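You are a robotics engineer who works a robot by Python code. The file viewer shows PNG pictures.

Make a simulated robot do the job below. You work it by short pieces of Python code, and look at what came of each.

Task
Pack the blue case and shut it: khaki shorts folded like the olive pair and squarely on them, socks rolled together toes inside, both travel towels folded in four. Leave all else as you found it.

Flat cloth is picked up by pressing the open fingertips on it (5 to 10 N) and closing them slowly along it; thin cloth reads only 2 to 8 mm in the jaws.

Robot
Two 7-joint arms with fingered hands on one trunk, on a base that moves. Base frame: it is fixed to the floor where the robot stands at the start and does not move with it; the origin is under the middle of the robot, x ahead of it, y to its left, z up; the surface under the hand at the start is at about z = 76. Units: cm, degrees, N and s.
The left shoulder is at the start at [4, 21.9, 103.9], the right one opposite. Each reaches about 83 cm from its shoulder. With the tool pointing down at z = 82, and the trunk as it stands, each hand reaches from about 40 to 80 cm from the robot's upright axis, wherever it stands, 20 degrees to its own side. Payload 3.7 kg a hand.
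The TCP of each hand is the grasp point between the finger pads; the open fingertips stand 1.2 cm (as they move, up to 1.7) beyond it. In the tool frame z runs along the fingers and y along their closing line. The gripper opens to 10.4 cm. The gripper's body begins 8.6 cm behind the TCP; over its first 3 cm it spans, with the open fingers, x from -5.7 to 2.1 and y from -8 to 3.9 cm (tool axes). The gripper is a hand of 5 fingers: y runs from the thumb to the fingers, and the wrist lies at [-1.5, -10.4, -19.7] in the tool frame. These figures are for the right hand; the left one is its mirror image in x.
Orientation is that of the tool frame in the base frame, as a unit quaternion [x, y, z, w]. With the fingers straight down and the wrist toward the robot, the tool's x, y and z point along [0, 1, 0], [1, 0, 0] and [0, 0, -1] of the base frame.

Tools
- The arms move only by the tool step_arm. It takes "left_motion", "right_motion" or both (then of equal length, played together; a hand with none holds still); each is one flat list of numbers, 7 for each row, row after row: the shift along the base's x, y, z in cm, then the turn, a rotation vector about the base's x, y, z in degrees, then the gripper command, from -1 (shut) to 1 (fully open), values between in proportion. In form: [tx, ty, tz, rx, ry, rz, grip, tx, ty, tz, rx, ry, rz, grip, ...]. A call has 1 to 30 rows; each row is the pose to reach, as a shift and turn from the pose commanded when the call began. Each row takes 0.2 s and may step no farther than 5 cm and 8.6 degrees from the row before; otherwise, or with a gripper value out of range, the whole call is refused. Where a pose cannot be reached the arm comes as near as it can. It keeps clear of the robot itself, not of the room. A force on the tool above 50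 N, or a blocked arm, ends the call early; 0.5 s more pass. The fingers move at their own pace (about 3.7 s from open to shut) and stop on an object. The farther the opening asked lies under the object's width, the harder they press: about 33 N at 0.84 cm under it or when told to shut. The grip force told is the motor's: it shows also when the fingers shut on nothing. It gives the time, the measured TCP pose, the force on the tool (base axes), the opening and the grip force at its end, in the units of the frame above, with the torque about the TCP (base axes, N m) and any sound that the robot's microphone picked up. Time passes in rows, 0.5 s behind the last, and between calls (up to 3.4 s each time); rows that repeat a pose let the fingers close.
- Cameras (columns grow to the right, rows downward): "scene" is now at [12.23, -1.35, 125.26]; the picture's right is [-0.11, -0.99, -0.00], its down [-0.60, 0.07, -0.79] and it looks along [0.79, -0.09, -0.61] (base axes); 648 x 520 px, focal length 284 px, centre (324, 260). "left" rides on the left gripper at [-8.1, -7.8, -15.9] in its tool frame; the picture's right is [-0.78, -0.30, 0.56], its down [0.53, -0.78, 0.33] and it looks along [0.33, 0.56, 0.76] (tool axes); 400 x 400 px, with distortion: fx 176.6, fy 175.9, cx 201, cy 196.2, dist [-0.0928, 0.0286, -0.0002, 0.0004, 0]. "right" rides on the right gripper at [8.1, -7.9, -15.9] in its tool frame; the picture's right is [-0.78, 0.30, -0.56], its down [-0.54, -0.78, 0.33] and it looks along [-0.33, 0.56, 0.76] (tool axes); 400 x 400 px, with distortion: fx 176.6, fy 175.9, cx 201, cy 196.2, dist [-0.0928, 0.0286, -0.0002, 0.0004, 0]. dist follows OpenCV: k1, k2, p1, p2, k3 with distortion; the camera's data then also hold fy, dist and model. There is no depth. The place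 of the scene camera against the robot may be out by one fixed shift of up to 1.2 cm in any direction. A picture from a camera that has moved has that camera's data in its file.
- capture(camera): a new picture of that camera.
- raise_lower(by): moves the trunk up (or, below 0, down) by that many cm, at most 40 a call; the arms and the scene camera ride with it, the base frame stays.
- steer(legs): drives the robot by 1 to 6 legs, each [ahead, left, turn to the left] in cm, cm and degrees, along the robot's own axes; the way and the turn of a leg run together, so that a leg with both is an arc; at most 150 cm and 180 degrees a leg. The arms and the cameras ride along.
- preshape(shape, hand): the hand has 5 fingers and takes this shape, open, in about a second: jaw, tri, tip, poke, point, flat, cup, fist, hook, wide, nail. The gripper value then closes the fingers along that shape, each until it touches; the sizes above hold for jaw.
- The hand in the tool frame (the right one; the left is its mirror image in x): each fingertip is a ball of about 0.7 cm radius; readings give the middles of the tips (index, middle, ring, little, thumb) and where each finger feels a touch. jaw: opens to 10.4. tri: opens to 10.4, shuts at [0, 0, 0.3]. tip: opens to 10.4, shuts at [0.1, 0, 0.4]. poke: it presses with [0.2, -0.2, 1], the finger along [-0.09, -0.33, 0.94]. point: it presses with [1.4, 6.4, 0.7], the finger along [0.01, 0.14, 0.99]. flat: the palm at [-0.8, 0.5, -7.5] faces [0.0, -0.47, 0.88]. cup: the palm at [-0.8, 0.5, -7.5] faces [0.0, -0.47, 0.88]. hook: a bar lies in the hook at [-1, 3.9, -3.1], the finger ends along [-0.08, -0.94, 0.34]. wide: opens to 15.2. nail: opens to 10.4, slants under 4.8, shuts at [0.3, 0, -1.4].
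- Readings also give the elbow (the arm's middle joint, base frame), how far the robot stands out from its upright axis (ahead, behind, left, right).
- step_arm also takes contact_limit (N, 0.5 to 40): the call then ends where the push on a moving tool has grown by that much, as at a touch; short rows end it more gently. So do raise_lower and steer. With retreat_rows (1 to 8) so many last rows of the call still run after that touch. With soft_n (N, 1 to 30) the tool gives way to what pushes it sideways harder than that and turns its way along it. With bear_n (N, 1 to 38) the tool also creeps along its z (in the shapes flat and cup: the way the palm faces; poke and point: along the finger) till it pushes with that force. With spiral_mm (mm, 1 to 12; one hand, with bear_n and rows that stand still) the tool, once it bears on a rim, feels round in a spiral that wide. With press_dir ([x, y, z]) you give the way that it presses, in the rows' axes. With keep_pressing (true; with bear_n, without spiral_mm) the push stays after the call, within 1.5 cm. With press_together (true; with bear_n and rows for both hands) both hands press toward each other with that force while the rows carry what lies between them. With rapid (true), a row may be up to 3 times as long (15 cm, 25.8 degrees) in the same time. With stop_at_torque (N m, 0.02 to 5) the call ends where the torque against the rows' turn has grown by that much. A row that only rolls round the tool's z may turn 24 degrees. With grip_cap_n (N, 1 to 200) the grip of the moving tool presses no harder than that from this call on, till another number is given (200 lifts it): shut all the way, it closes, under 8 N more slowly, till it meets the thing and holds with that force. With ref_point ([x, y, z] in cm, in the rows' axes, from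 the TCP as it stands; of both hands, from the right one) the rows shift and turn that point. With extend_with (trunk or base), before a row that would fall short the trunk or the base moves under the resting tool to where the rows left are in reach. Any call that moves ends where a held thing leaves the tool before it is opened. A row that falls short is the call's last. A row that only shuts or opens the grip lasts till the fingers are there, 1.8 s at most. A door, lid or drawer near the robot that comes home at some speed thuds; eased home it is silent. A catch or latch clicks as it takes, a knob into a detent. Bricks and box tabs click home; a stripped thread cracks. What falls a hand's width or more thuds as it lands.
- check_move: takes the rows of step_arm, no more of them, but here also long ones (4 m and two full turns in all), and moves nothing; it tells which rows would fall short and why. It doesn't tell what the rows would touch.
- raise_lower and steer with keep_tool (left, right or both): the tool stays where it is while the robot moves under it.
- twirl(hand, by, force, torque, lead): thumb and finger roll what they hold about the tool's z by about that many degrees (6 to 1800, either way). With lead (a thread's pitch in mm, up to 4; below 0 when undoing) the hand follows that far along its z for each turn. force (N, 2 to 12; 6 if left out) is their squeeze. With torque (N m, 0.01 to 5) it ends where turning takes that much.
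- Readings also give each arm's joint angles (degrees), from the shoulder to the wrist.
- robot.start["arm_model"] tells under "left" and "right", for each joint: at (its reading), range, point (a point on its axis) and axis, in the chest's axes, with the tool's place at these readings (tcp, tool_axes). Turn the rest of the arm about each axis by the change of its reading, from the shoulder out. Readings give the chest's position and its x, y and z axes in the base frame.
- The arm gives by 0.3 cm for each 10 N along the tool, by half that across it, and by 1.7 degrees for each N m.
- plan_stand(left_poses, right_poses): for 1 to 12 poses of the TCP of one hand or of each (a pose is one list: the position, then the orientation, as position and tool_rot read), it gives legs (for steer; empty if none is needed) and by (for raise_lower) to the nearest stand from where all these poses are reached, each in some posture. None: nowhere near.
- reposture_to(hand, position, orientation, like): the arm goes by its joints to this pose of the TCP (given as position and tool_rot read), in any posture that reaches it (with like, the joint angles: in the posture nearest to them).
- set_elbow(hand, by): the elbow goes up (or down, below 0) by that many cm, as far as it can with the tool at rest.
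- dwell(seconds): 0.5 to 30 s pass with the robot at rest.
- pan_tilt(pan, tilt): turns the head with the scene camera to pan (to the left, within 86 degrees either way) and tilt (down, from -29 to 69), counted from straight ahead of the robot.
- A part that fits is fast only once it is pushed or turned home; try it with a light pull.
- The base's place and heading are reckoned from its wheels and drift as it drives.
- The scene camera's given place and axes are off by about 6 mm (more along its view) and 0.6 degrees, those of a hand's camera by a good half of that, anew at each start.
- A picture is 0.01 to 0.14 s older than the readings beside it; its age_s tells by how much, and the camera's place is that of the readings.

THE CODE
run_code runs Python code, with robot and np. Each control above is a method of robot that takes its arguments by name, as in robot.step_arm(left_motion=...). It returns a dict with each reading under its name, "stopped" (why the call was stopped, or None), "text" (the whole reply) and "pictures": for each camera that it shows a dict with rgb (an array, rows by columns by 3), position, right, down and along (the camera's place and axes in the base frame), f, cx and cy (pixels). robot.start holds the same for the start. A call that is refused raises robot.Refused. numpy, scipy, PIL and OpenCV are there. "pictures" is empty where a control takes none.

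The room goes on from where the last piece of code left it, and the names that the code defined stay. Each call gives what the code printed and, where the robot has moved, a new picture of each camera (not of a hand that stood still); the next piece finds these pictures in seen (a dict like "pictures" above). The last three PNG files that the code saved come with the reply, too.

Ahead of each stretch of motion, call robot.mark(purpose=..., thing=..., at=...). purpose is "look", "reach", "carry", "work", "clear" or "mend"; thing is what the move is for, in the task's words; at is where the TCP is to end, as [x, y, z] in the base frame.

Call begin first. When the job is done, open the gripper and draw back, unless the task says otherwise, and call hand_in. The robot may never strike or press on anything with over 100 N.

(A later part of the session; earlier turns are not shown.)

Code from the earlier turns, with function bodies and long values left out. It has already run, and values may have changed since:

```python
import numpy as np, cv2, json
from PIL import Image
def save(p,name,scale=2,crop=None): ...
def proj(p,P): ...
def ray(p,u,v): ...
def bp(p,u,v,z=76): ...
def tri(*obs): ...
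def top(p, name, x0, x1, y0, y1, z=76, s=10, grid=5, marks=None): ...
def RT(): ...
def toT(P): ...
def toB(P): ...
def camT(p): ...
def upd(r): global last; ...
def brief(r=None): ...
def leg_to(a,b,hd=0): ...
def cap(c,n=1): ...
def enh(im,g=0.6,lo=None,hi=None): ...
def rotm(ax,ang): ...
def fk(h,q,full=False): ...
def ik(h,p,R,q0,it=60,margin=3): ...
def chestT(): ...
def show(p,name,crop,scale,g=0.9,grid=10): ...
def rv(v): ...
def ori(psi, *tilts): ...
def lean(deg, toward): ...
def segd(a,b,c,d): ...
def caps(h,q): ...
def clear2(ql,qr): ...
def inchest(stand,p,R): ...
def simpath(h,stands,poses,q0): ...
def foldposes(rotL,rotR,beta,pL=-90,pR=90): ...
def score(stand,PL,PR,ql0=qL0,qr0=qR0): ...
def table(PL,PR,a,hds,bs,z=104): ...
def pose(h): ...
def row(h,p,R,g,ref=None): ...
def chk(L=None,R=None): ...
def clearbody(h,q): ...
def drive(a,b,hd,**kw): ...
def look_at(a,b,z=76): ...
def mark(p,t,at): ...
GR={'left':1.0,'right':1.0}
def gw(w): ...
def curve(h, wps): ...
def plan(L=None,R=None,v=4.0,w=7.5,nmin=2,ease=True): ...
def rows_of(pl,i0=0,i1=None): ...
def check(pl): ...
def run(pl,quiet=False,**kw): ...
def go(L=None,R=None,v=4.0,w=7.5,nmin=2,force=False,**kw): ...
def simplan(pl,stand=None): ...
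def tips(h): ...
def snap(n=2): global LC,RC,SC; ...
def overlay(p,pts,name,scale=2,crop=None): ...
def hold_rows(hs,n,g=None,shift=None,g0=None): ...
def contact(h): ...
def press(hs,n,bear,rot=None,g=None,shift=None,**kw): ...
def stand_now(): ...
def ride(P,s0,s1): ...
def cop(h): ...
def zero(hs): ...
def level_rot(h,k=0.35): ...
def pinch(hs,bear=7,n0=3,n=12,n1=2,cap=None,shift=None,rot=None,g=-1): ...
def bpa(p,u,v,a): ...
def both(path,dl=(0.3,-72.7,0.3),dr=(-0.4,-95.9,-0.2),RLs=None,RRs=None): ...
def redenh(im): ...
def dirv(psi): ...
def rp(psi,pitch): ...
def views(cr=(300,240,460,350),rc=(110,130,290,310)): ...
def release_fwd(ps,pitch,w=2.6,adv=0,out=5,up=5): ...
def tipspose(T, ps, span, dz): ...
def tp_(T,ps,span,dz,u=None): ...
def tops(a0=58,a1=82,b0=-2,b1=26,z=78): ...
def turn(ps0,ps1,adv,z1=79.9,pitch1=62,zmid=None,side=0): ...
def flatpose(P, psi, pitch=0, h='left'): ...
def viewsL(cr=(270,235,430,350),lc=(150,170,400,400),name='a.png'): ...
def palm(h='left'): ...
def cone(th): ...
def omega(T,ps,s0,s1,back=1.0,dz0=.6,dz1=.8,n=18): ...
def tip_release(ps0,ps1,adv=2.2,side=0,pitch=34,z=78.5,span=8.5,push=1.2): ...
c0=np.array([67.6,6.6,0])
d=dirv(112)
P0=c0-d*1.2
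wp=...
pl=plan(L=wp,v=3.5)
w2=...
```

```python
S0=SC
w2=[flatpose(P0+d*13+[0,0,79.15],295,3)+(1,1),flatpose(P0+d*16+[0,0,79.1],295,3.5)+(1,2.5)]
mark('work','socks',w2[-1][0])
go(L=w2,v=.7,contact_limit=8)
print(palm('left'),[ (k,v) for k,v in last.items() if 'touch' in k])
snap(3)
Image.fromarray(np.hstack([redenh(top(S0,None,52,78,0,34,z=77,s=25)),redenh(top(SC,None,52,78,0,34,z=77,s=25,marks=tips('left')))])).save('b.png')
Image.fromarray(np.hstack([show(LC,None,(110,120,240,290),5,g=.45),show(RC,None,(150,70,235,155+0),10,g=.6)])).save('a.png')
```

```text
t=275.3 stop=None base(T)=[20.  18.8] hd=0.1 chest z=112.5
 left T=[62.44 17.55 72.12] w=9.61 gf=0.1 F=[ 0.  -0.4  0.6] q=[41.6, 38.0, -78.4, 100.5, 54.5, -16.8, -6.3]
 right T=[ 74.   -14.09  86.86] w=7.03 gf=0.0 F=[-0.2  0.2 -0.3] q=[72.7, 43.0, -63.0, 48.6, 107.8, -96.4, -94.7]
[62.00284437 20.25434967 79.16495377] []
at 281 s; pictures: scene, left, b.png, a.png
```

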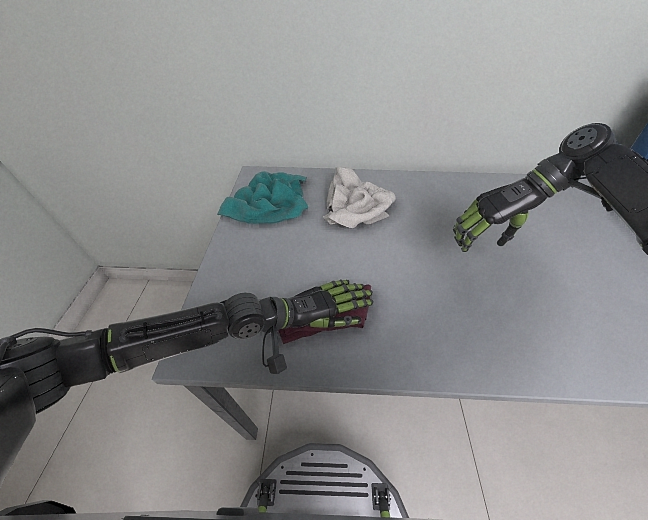

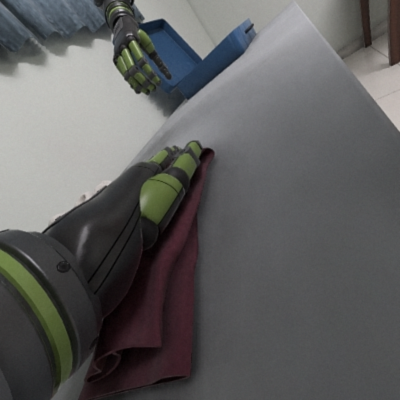

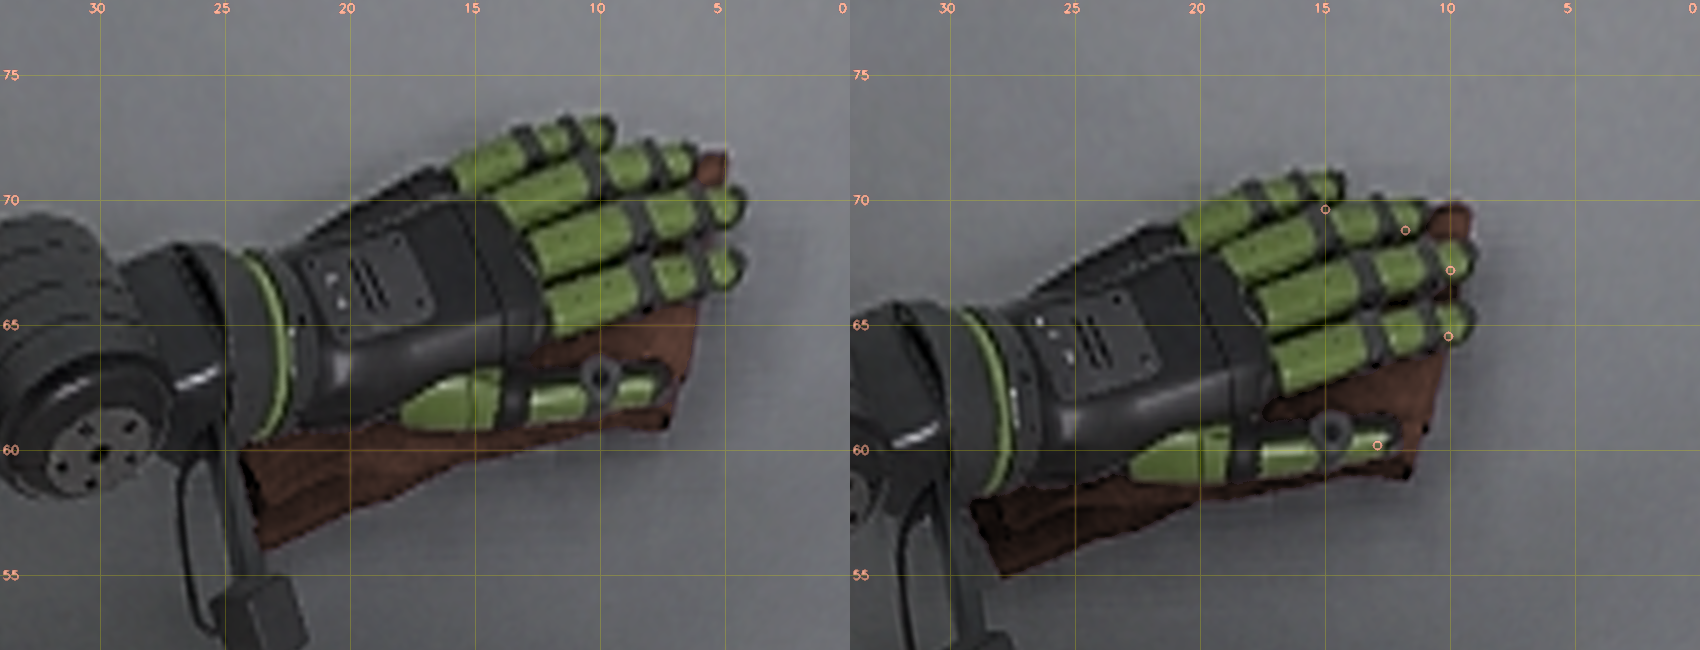

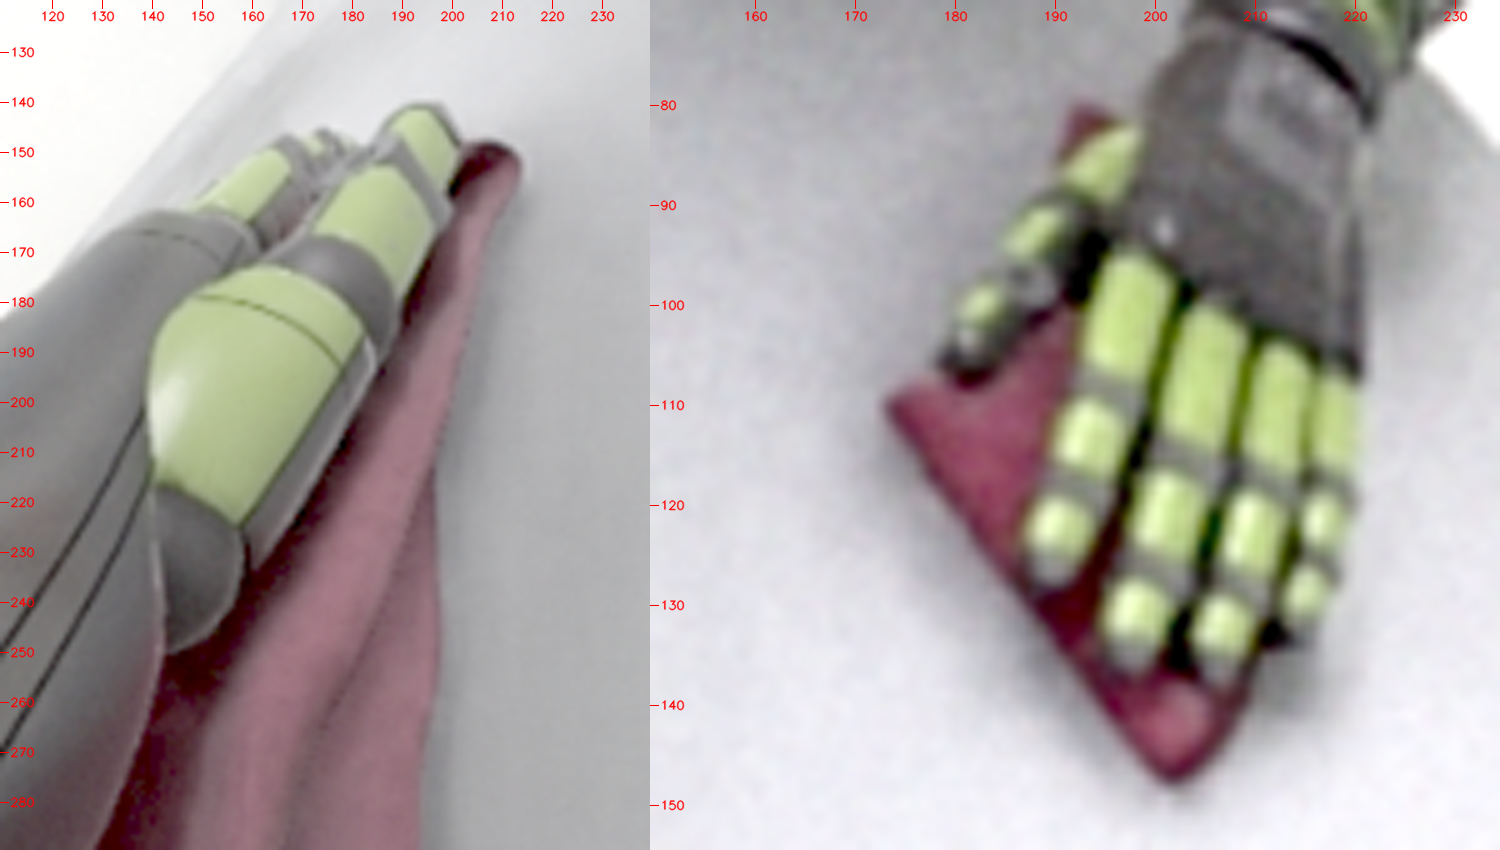

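```python
Pp=palm('left')
w3=[flatpose(Pp+[0,0,2.5],295,3)+(1,1),flatpose(Pp+d*4+[0,0,7],297,3)+(1,2),flatpose(np.array([56,42,93.]),310,8)+(1,4)]
mark('clear','socks',w3[-1][0])
go(L=w3,v=3.5)
snap(3)
Image.fromarray(np.hstack([redenh(top(LC,None,50,78,2,36,z=77.5,s=25)),redenh(top(SC,None,50,78,2,36,z=77.5,s=25))])).save('b.png')
show(SC,'a.png',(265,265,395,355),10,g=.6)
uv=proj(LC,np.array([62,19,77.]));u,v=uv.astype(int);show(LC,'c.png',(max(u-70,0),max(v-70,0),min(u+70,400),min(v+70,400)),7,g=.6)
```

```text
t=286.2 stop=None base(T)=[20.  18.8] hd=0.1 chest z=112.5
 left T=[56.75 39.83 85.72] w=9.61 gf=0.1 F=[-0.2 -0.1 -0.2] q=[42.5, 87.3, -69.1, 131.4, 80.7, -14.7, -11.8]
 right T=[ 73.96 -13.98  86.92] w=7.03 gf=0.2 F=[-0.2  0.2 -0.4] q=[72.7, 42.8, -63.1, 48.4, 107.7, -96.4, -94.8]
at 286 s; pictures: scene, left, b.png, a.png, c.png
```

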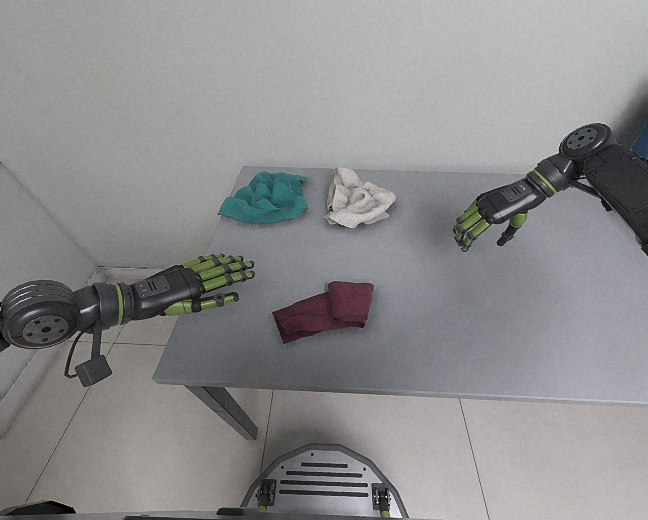

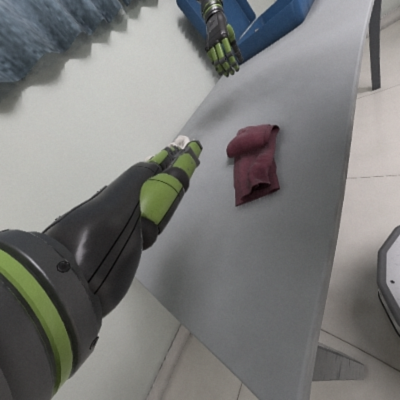

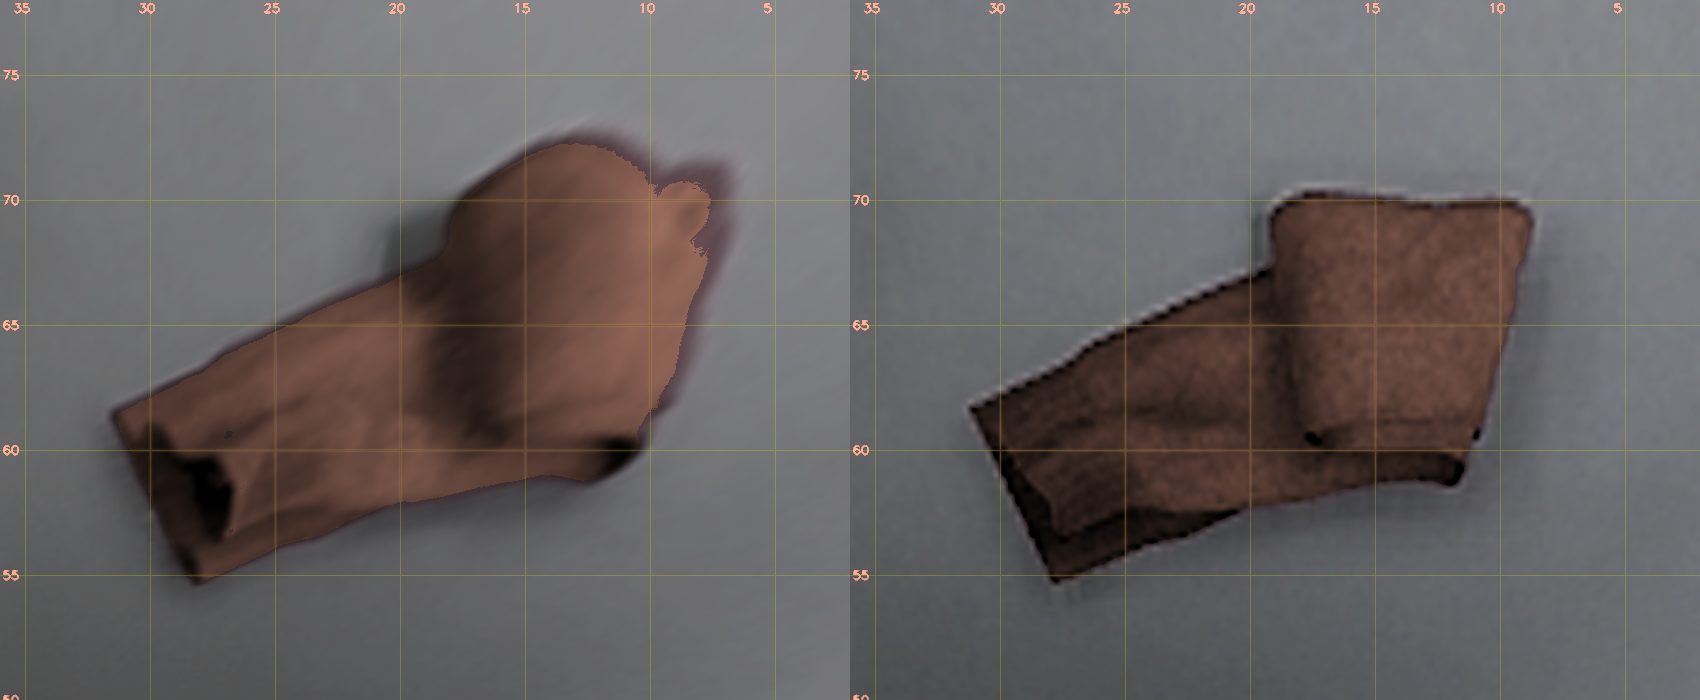

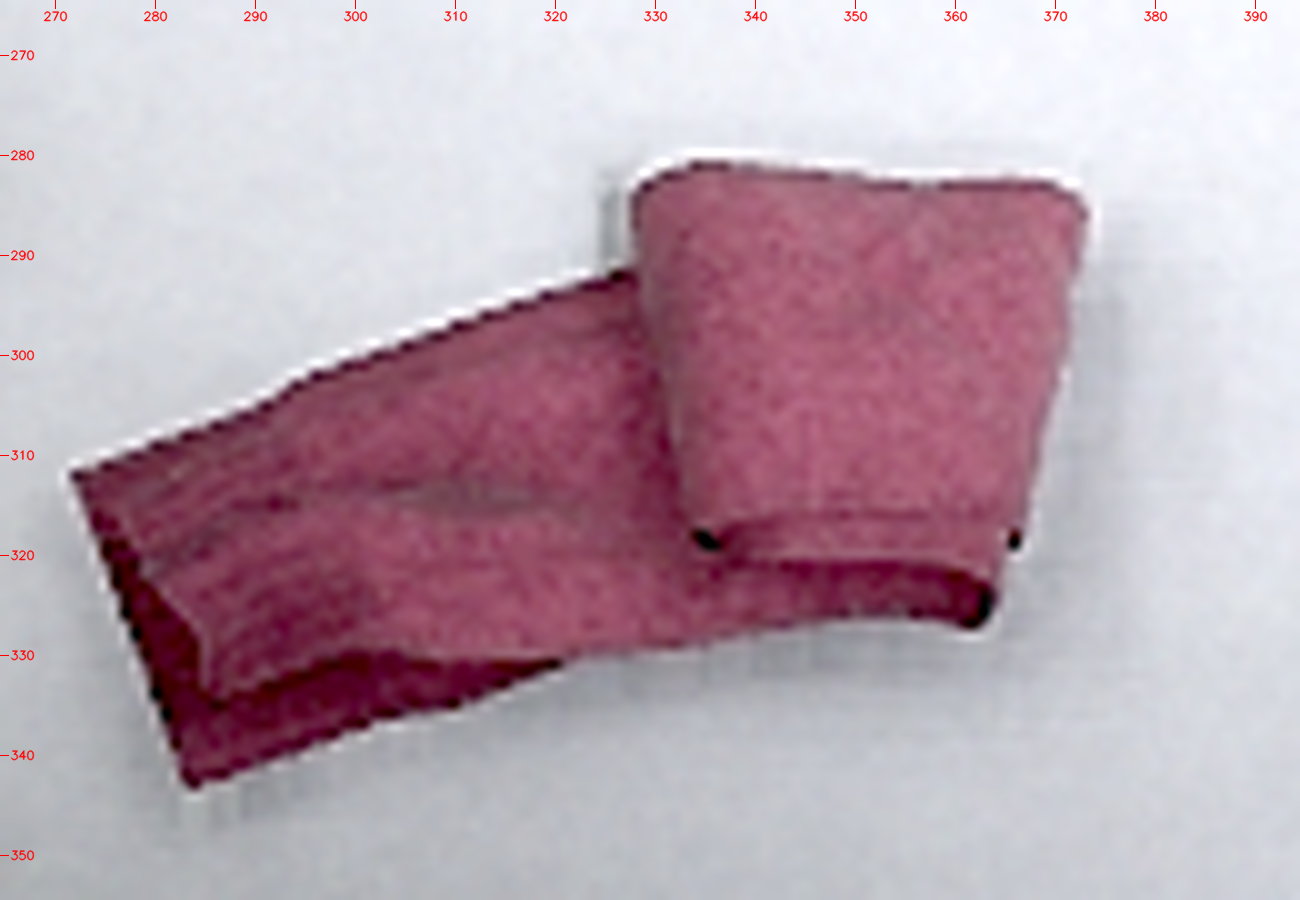

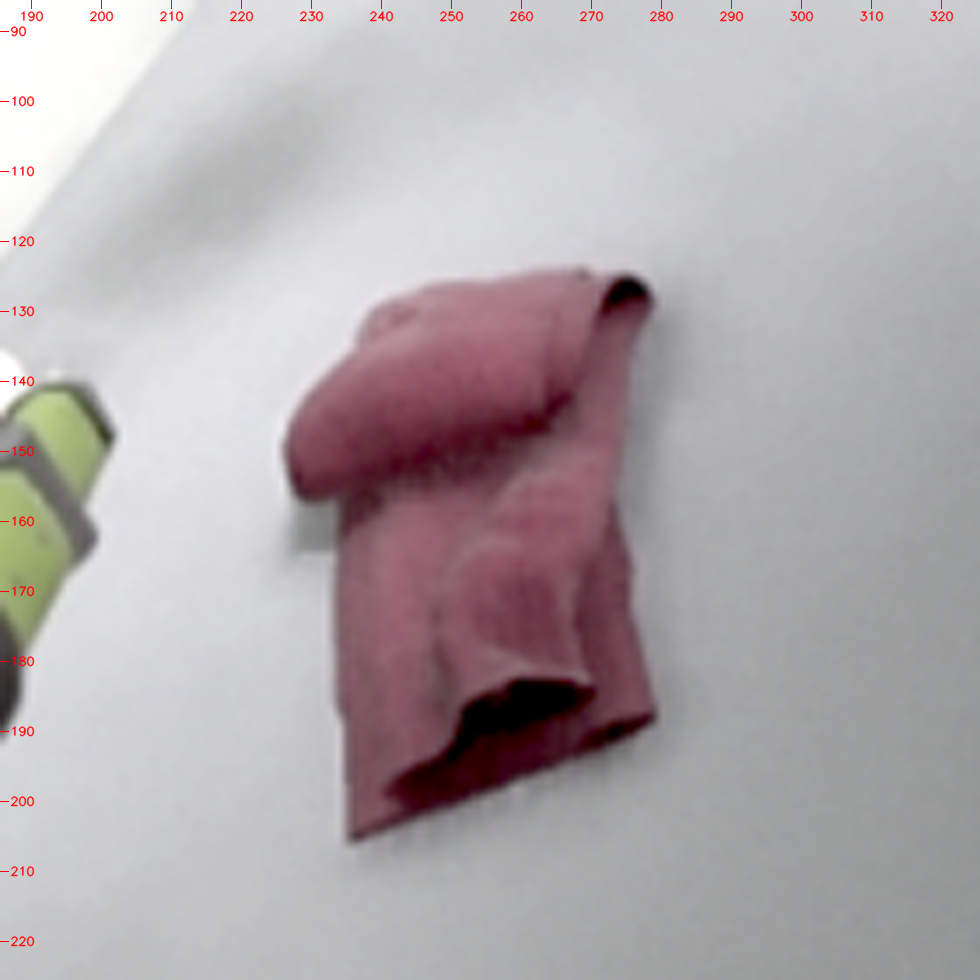

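```python
ps=84
T=np.array([64.1,8.6,76.75])
P=tp_(T,ps,4.9,1.15)
Lw=[(np.array([62,56,90.]),ori(-50,lean(-12,-50)),gw(6))]
Rw=[tp_(T+[2,-8,7],92,6,.8,1),tp_(T+[0,-.5,3.2],ps,5.1,1.15,1.7),tp_(T+[0,0,.5],ps,4.9,1.15,2.3)]
pl=plan(L=Lw,R=Rw,v=3);print(check(pl))
p0=P[0]
Rw2=Rw+[(np.array([64,17,83.]),rp(96,10),-1,3),(np.array([62.3,23,79.]),rp(108,42),-1,4)]
print(check(plan(L=Lw,R=Rw2,v=3)))
print(P[0])
```

```text
(12, 'every row is in reach')
(20, 'every row is in reach')
[64.34158218 10.89850091 77.6166208 ]
at 286 s; pictures: scene
```

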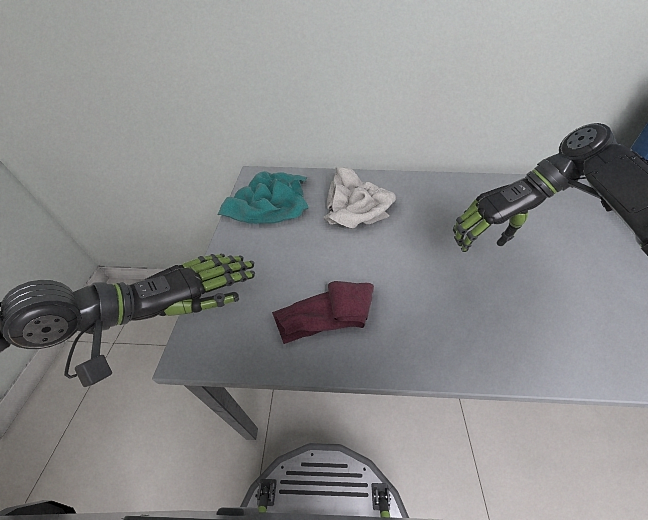

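```python
mark('reach','socks',P[0])
upd(robot.preshape(shape='jaw',hand='left'));GR['left']=1
go(L=Lw,R=Rw,v=3)
zero(['right'])
snap(2);views((285,250,425,350),(110,150,290,330));tops(52,78,2,34,z=77.3);print(np.round(tips('right'),1))
```

```text
t=290.8 stop=None base(T)=[20.  18.8] hd=0.1 chest z=112.5
 left T=[61.99 56.01 89.97] w=6.12 gf=0.1 F=[-0.1 -0.3  0.2] q=[49.5, 91.2, -59.9, 104.1, 128.1, -44.9, -56.7]
 right T=[64.35 10.96 78.15] w=3.38 gf=0.0 F=[-0.4  0.1  0. ] q=[49.3, 44.1, -65.6, 95.8, 99.8, -50.2, -52.7]
[[64.  13.4 78.3]
 [65.6 13.3 78.3]
 [67.4 12.9 78.7]
 [68.8 12.7 79.8]
 [64.1  8.6 77.3]]
at 291 s; pictures: scene, right, left, a.png, b.png
```

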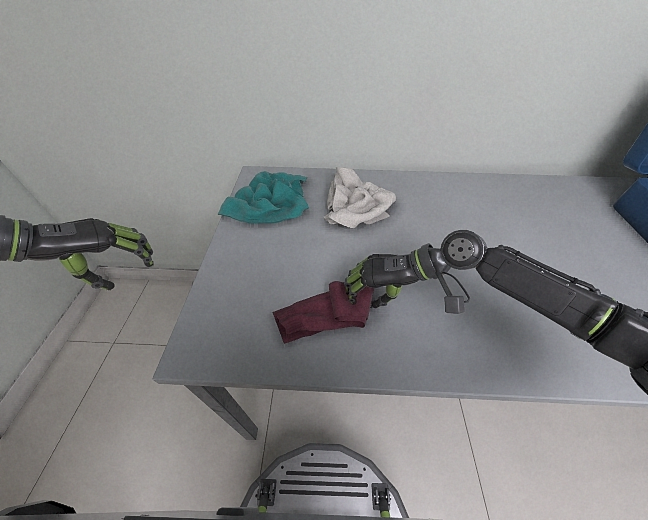

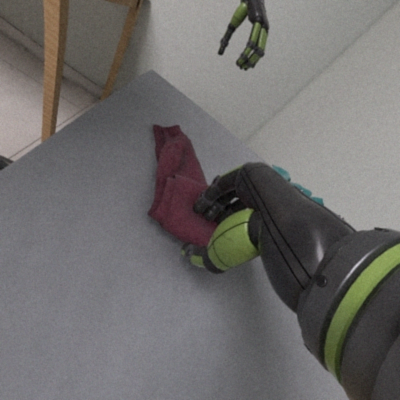

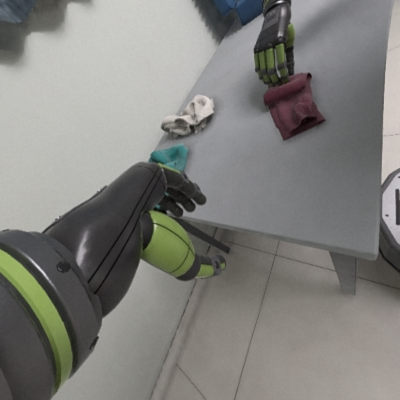

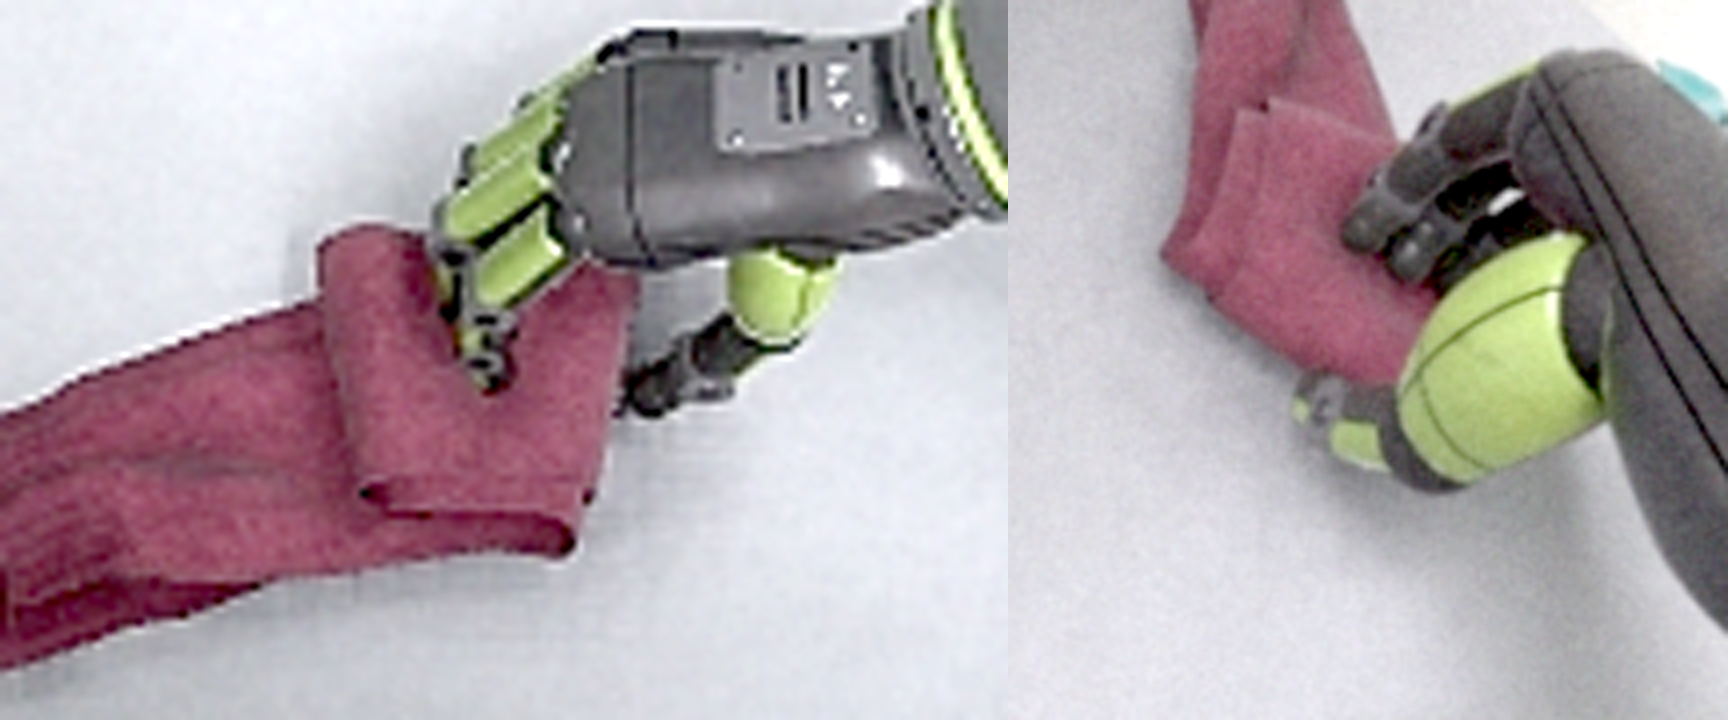

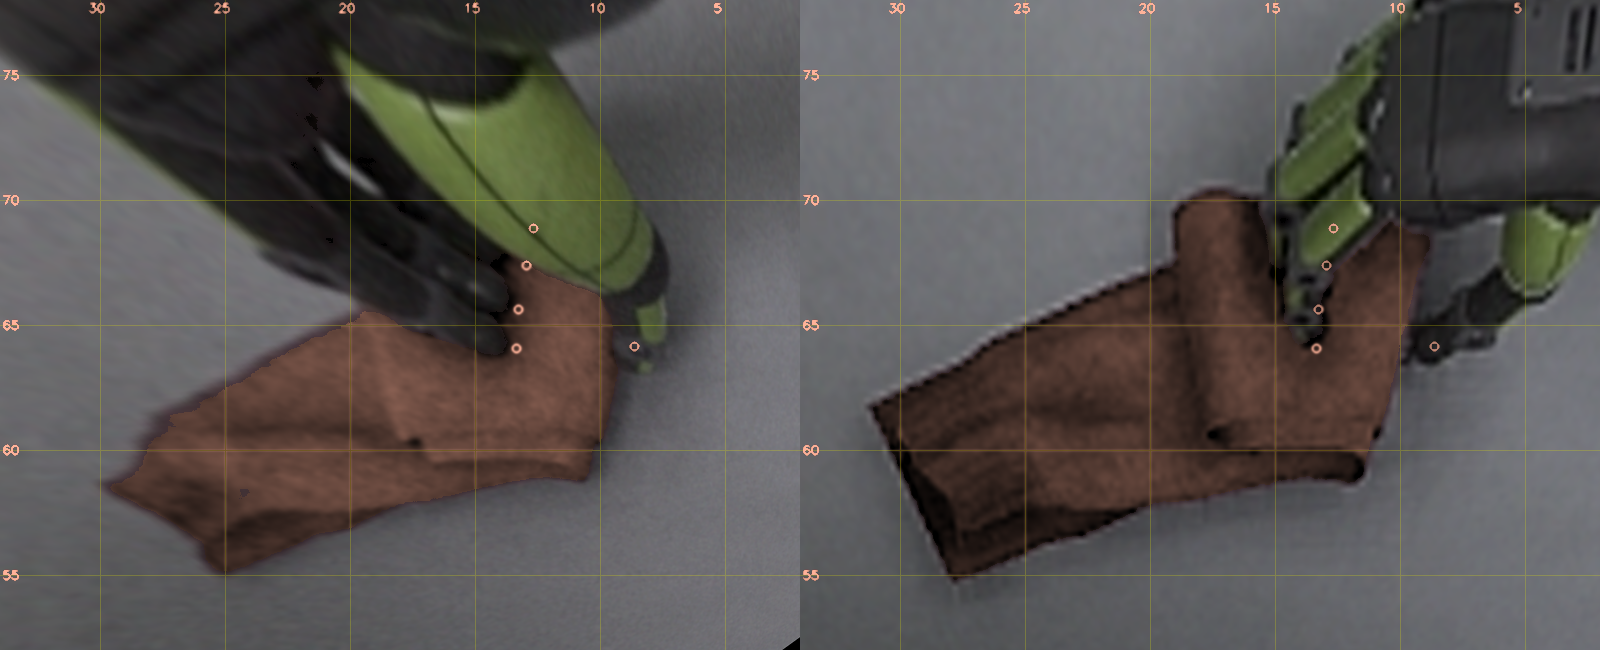

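```python
T0=np.array([64.1,8.6,76.55])
mark('work','socks',[64.5,12,77.3])
go(R=[tp_(T0,ps,4.9,.95)],v=.3,contact_limit=4)
print(np.round(tips('right'),1))
Tn=tips('right')[4]
dd=dirv(ps)
wp=[tp_(Tn+dd*.9,ps,3.9,.75,1),tp_(Tn+dd*1.7+[0,0,.05],ps,2.9,.55,2),tp_(Tn+dd*2.3+[0,0,.15],ps,2.1,.35,3)]
wp.append((wp[-1][0],wp[-1][1],-1,4))
go(R=wp,v=.5,nmin=13,grip_cap_n=12)
print(np.round(tips('right'),1))
snap(2);views((285,250,425,350),(110,150,290,330));tops(52,78,2,34,z=77.3)
```

```text
t=291.8 stop=None base(T)=[20.  18.8] hd=0.1 chest z=112.5
 left T=[61.98 56.01 90.04] w=6.12 gf=0.1 F=[-0.2 -0.2  0. ] q=[49.5, 91.2, -59.8, 104.1, 128.1, -45.0, -56.6]
 right T=[64.35 10.97 77.48] w=3.42 gf=0.1 F=[-0.6  0.3  3. ] q=[50.0, 43.6, -66.9, 95.9, 96.8, -50.2, -50.6]
[[64.  13.4 77.5]
 [65.6 13.3 77.5]
 [67.4 13.1 78. ]
 [69.  12.9 79.1]
 [64.1  8.6 76.7]]
t=295.3 stop=None base(T)=[20.  18.8] hd=0.1 chest z=112.5
 left T=[61.96 56.01 90.04] w=6.12 gf=0.0 F=[-0.2  0.   0. ] q=[49.5, 91.2, -59.8, 104.1, 128.1, -45.0, -56.6]
 right T=[64.5  11.94 77.54] w=1.1 gf=12.1 F=[-0.4 -0.3  7.5] q=[51.3, 41.9, -68.0, 95.9, 94.1, -50.6, -47.4]
[[64.  13.4 77.5]
 [65.6 13.2 77.4]
 [67.3 12.6 77.7]
 [68.9 12.4 78.9]
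 [64.4 11.5 77.4]]
at 295 s; pictures: scene, right, a.png, b.png
```

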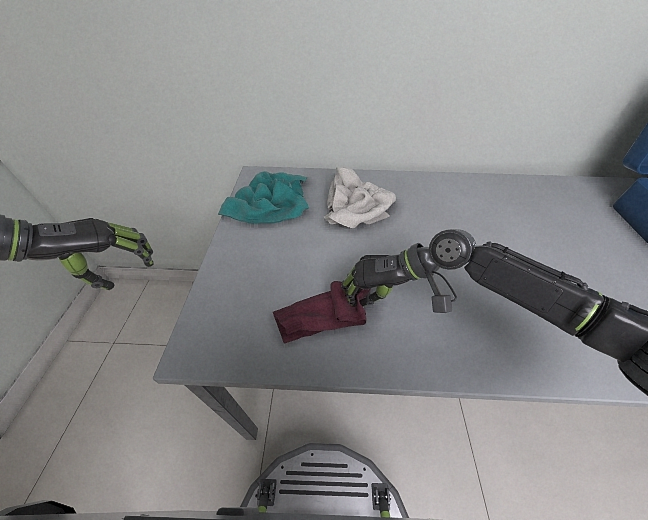

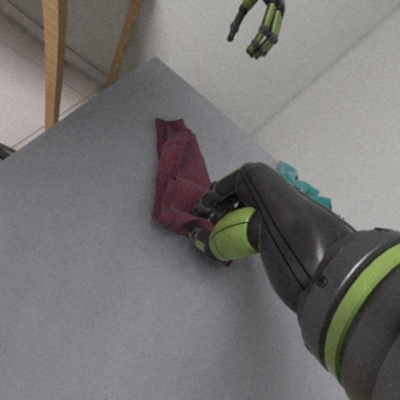

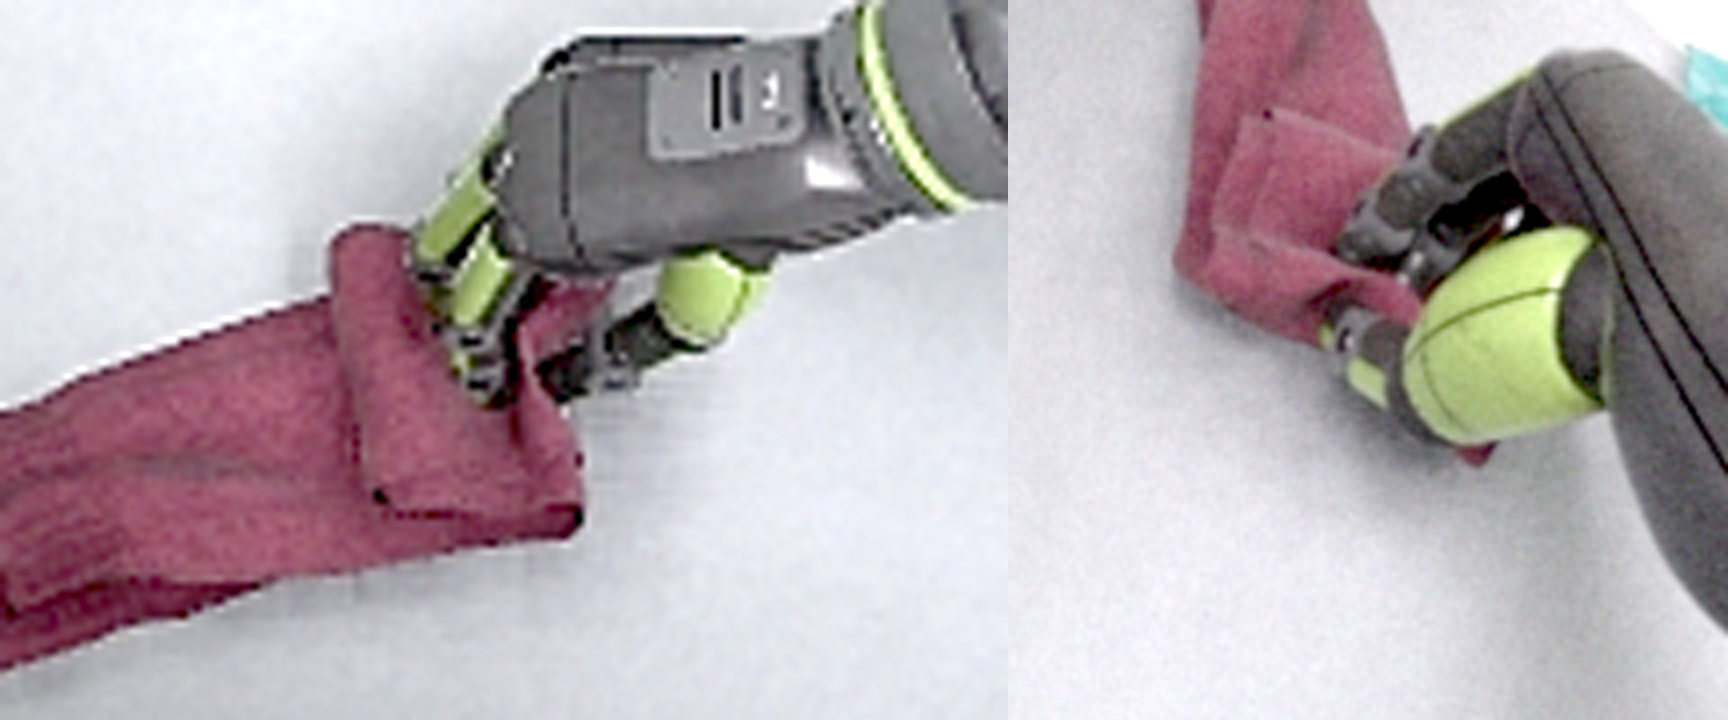

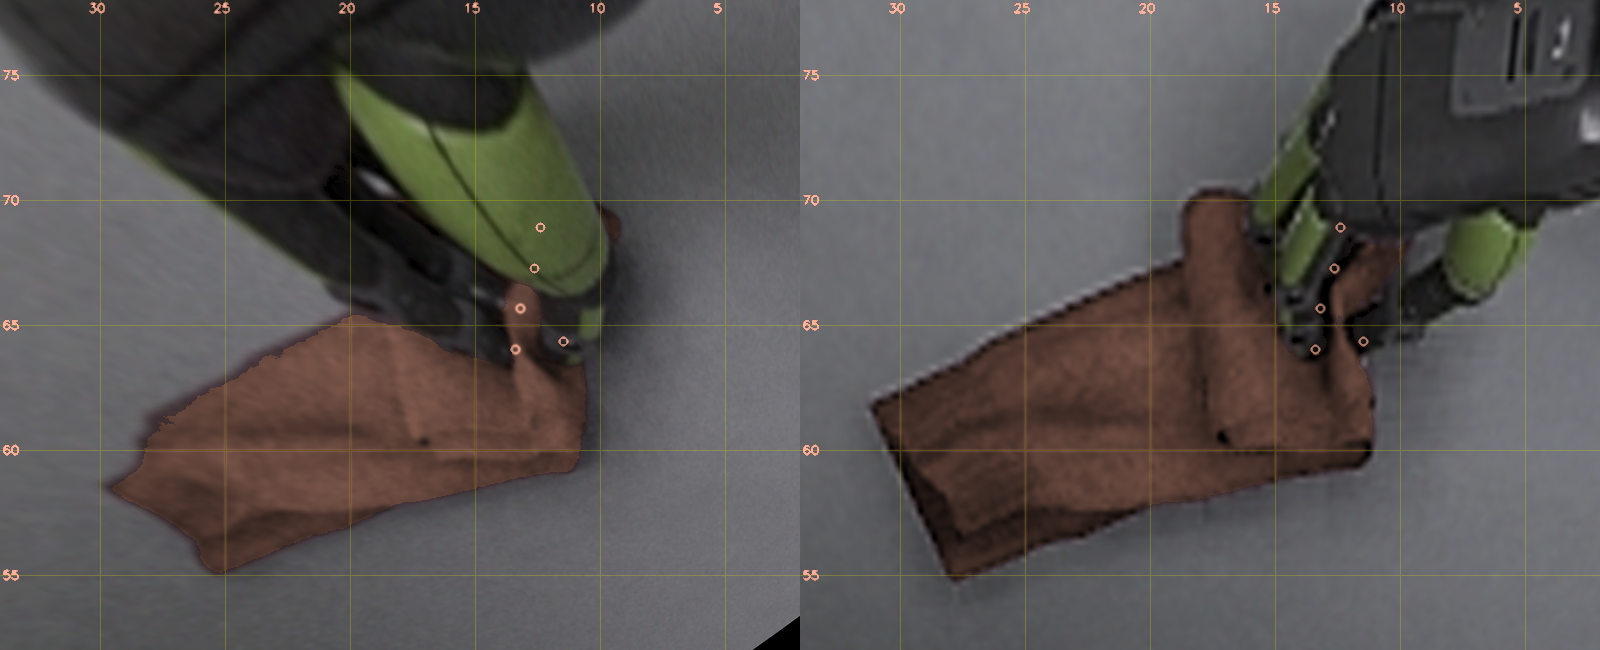

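```python
wp=[(np.array([64.5,12.3,79.3]),rp(85,-3),-1,1),(np.array([64.3,13.9,81.5]),rp(89,8),-1,2),(np.array([63.8,17.4,82.5]),rp(96,20),-1,3)]
mark('work','socks',[62.3,22.5,79.3])
go(R=wp,v=1.0,w=4)
snap(2);views((275,250,415,350),(110,130,290,330));show(LC,'b.png',(240,50,350,160),8,g=.6)
```

```text
t=297.8 stop=None base(T)=[20.  18.8] hd=0.1 chest z=112.4
 left T=[62.   55.99 90.04] w=6.12 gf=0.0 F=[-0.  -0.2 -0.1] q=[49.5, 91.3, -59.8, 104.4, 127.9, -44.9, -56.3]
 right T=[63.78 17.24 82.11] w=1.06 gf=12.2 F=[ 0.1 -0.2 -0.3] q=[72.6, 20.5, -81.4, 90.7, 81.8, -77.6, -28.0]
  ! right off by 0.4 cm 0.5 deg
at 302 s; pictures: scene, right, a.png, b.png
```

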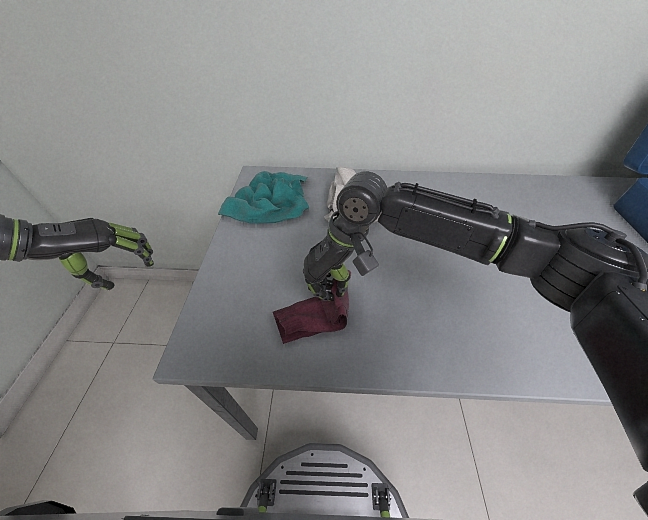

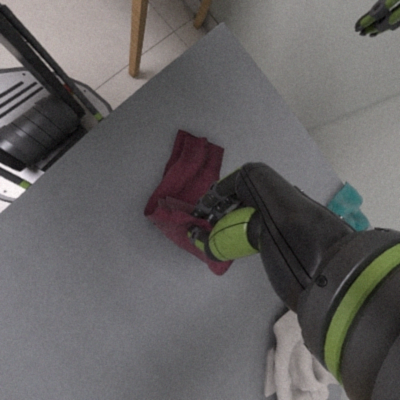

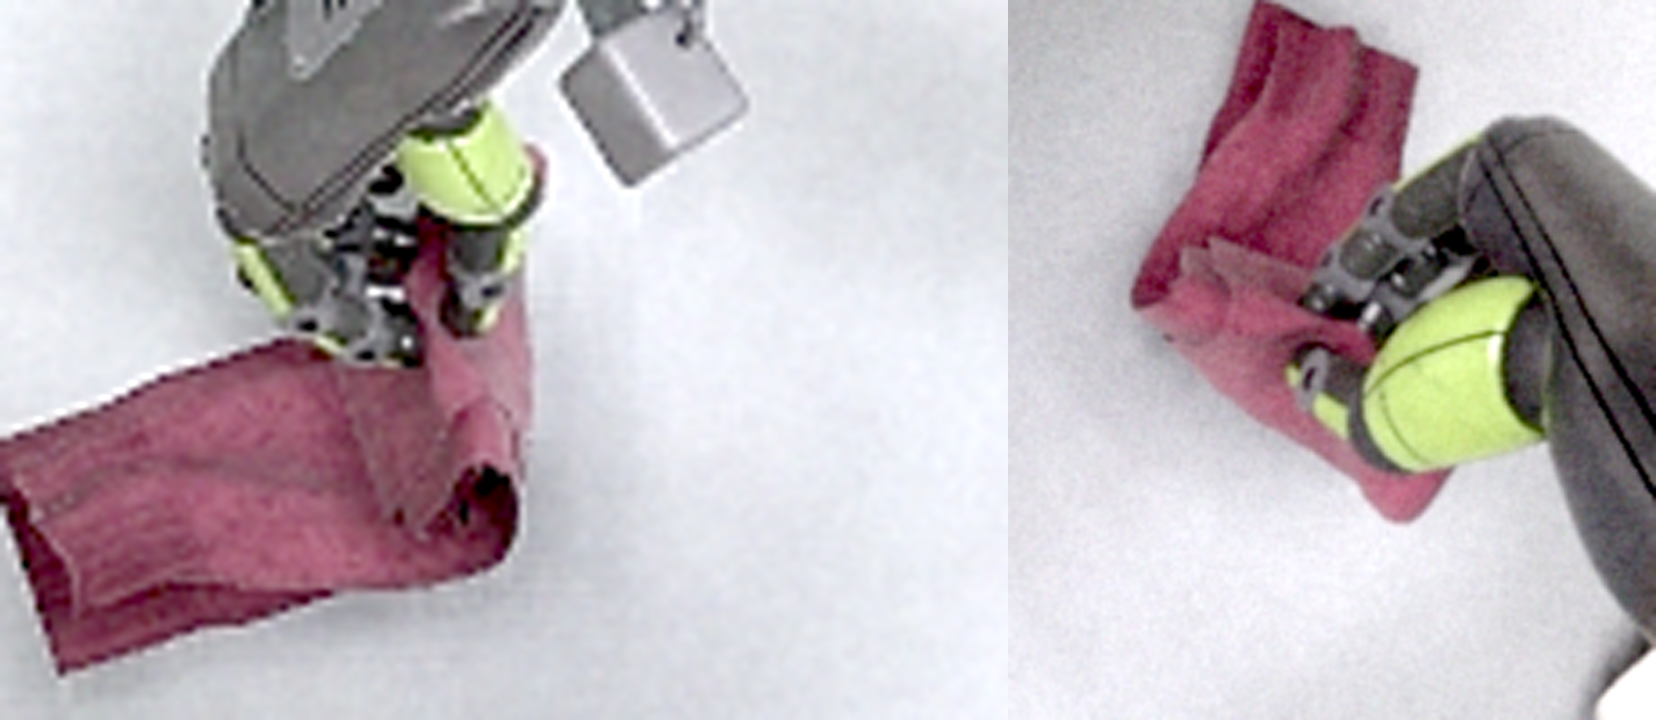

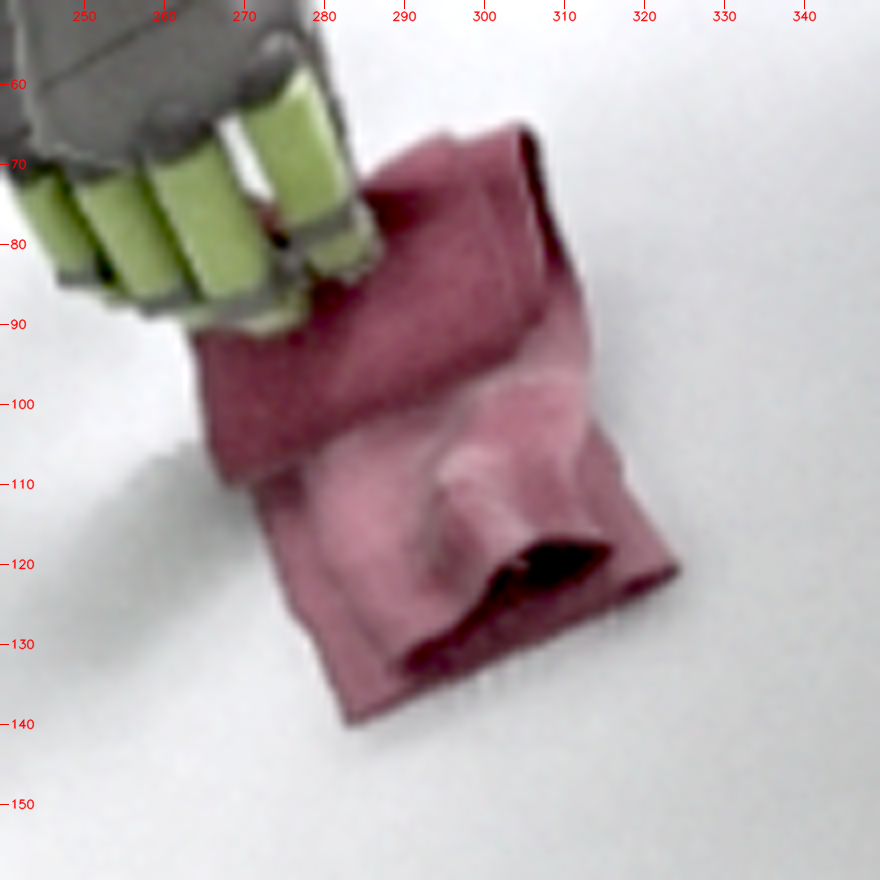

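```python
wp=[(np.array([63.6,18.2,81.7]),rp(99,35),-1,1),(np.array([63.1,20.0,80.9]),rp(102,47),-1,2),(np.array([62.2,22.4,79.9]),rp(105,54),-1,3)]
go(R=wp,v=.8,w=4)
snap(2);views((265,255,405,355),(110,130,290,330));show(LC,'b.png',(240,50,350,160),8,g=.6)
```

```text
t=310.3 stop=None base(T)=[20.  18.8] hd=0.1 chest z=112.5
 left T=[62.   56.01 90.02] w=6.12 gf=0.0 F=[-0.3 -0.2  0. ] q=[49.5, 91.3, -59.8, 104.5, 127.7, -44.8, -56.1]
 right T=[62.18 22.37 79.9 ] w=1.06 gf=12.1 F=[ 0.  -0.1  0.3] q=[75.2, -9.1, -95.3, 69.3, 69.9, -97.8, -25.1]
at 312 s; pictures: scene, right, a.png, b.png
```

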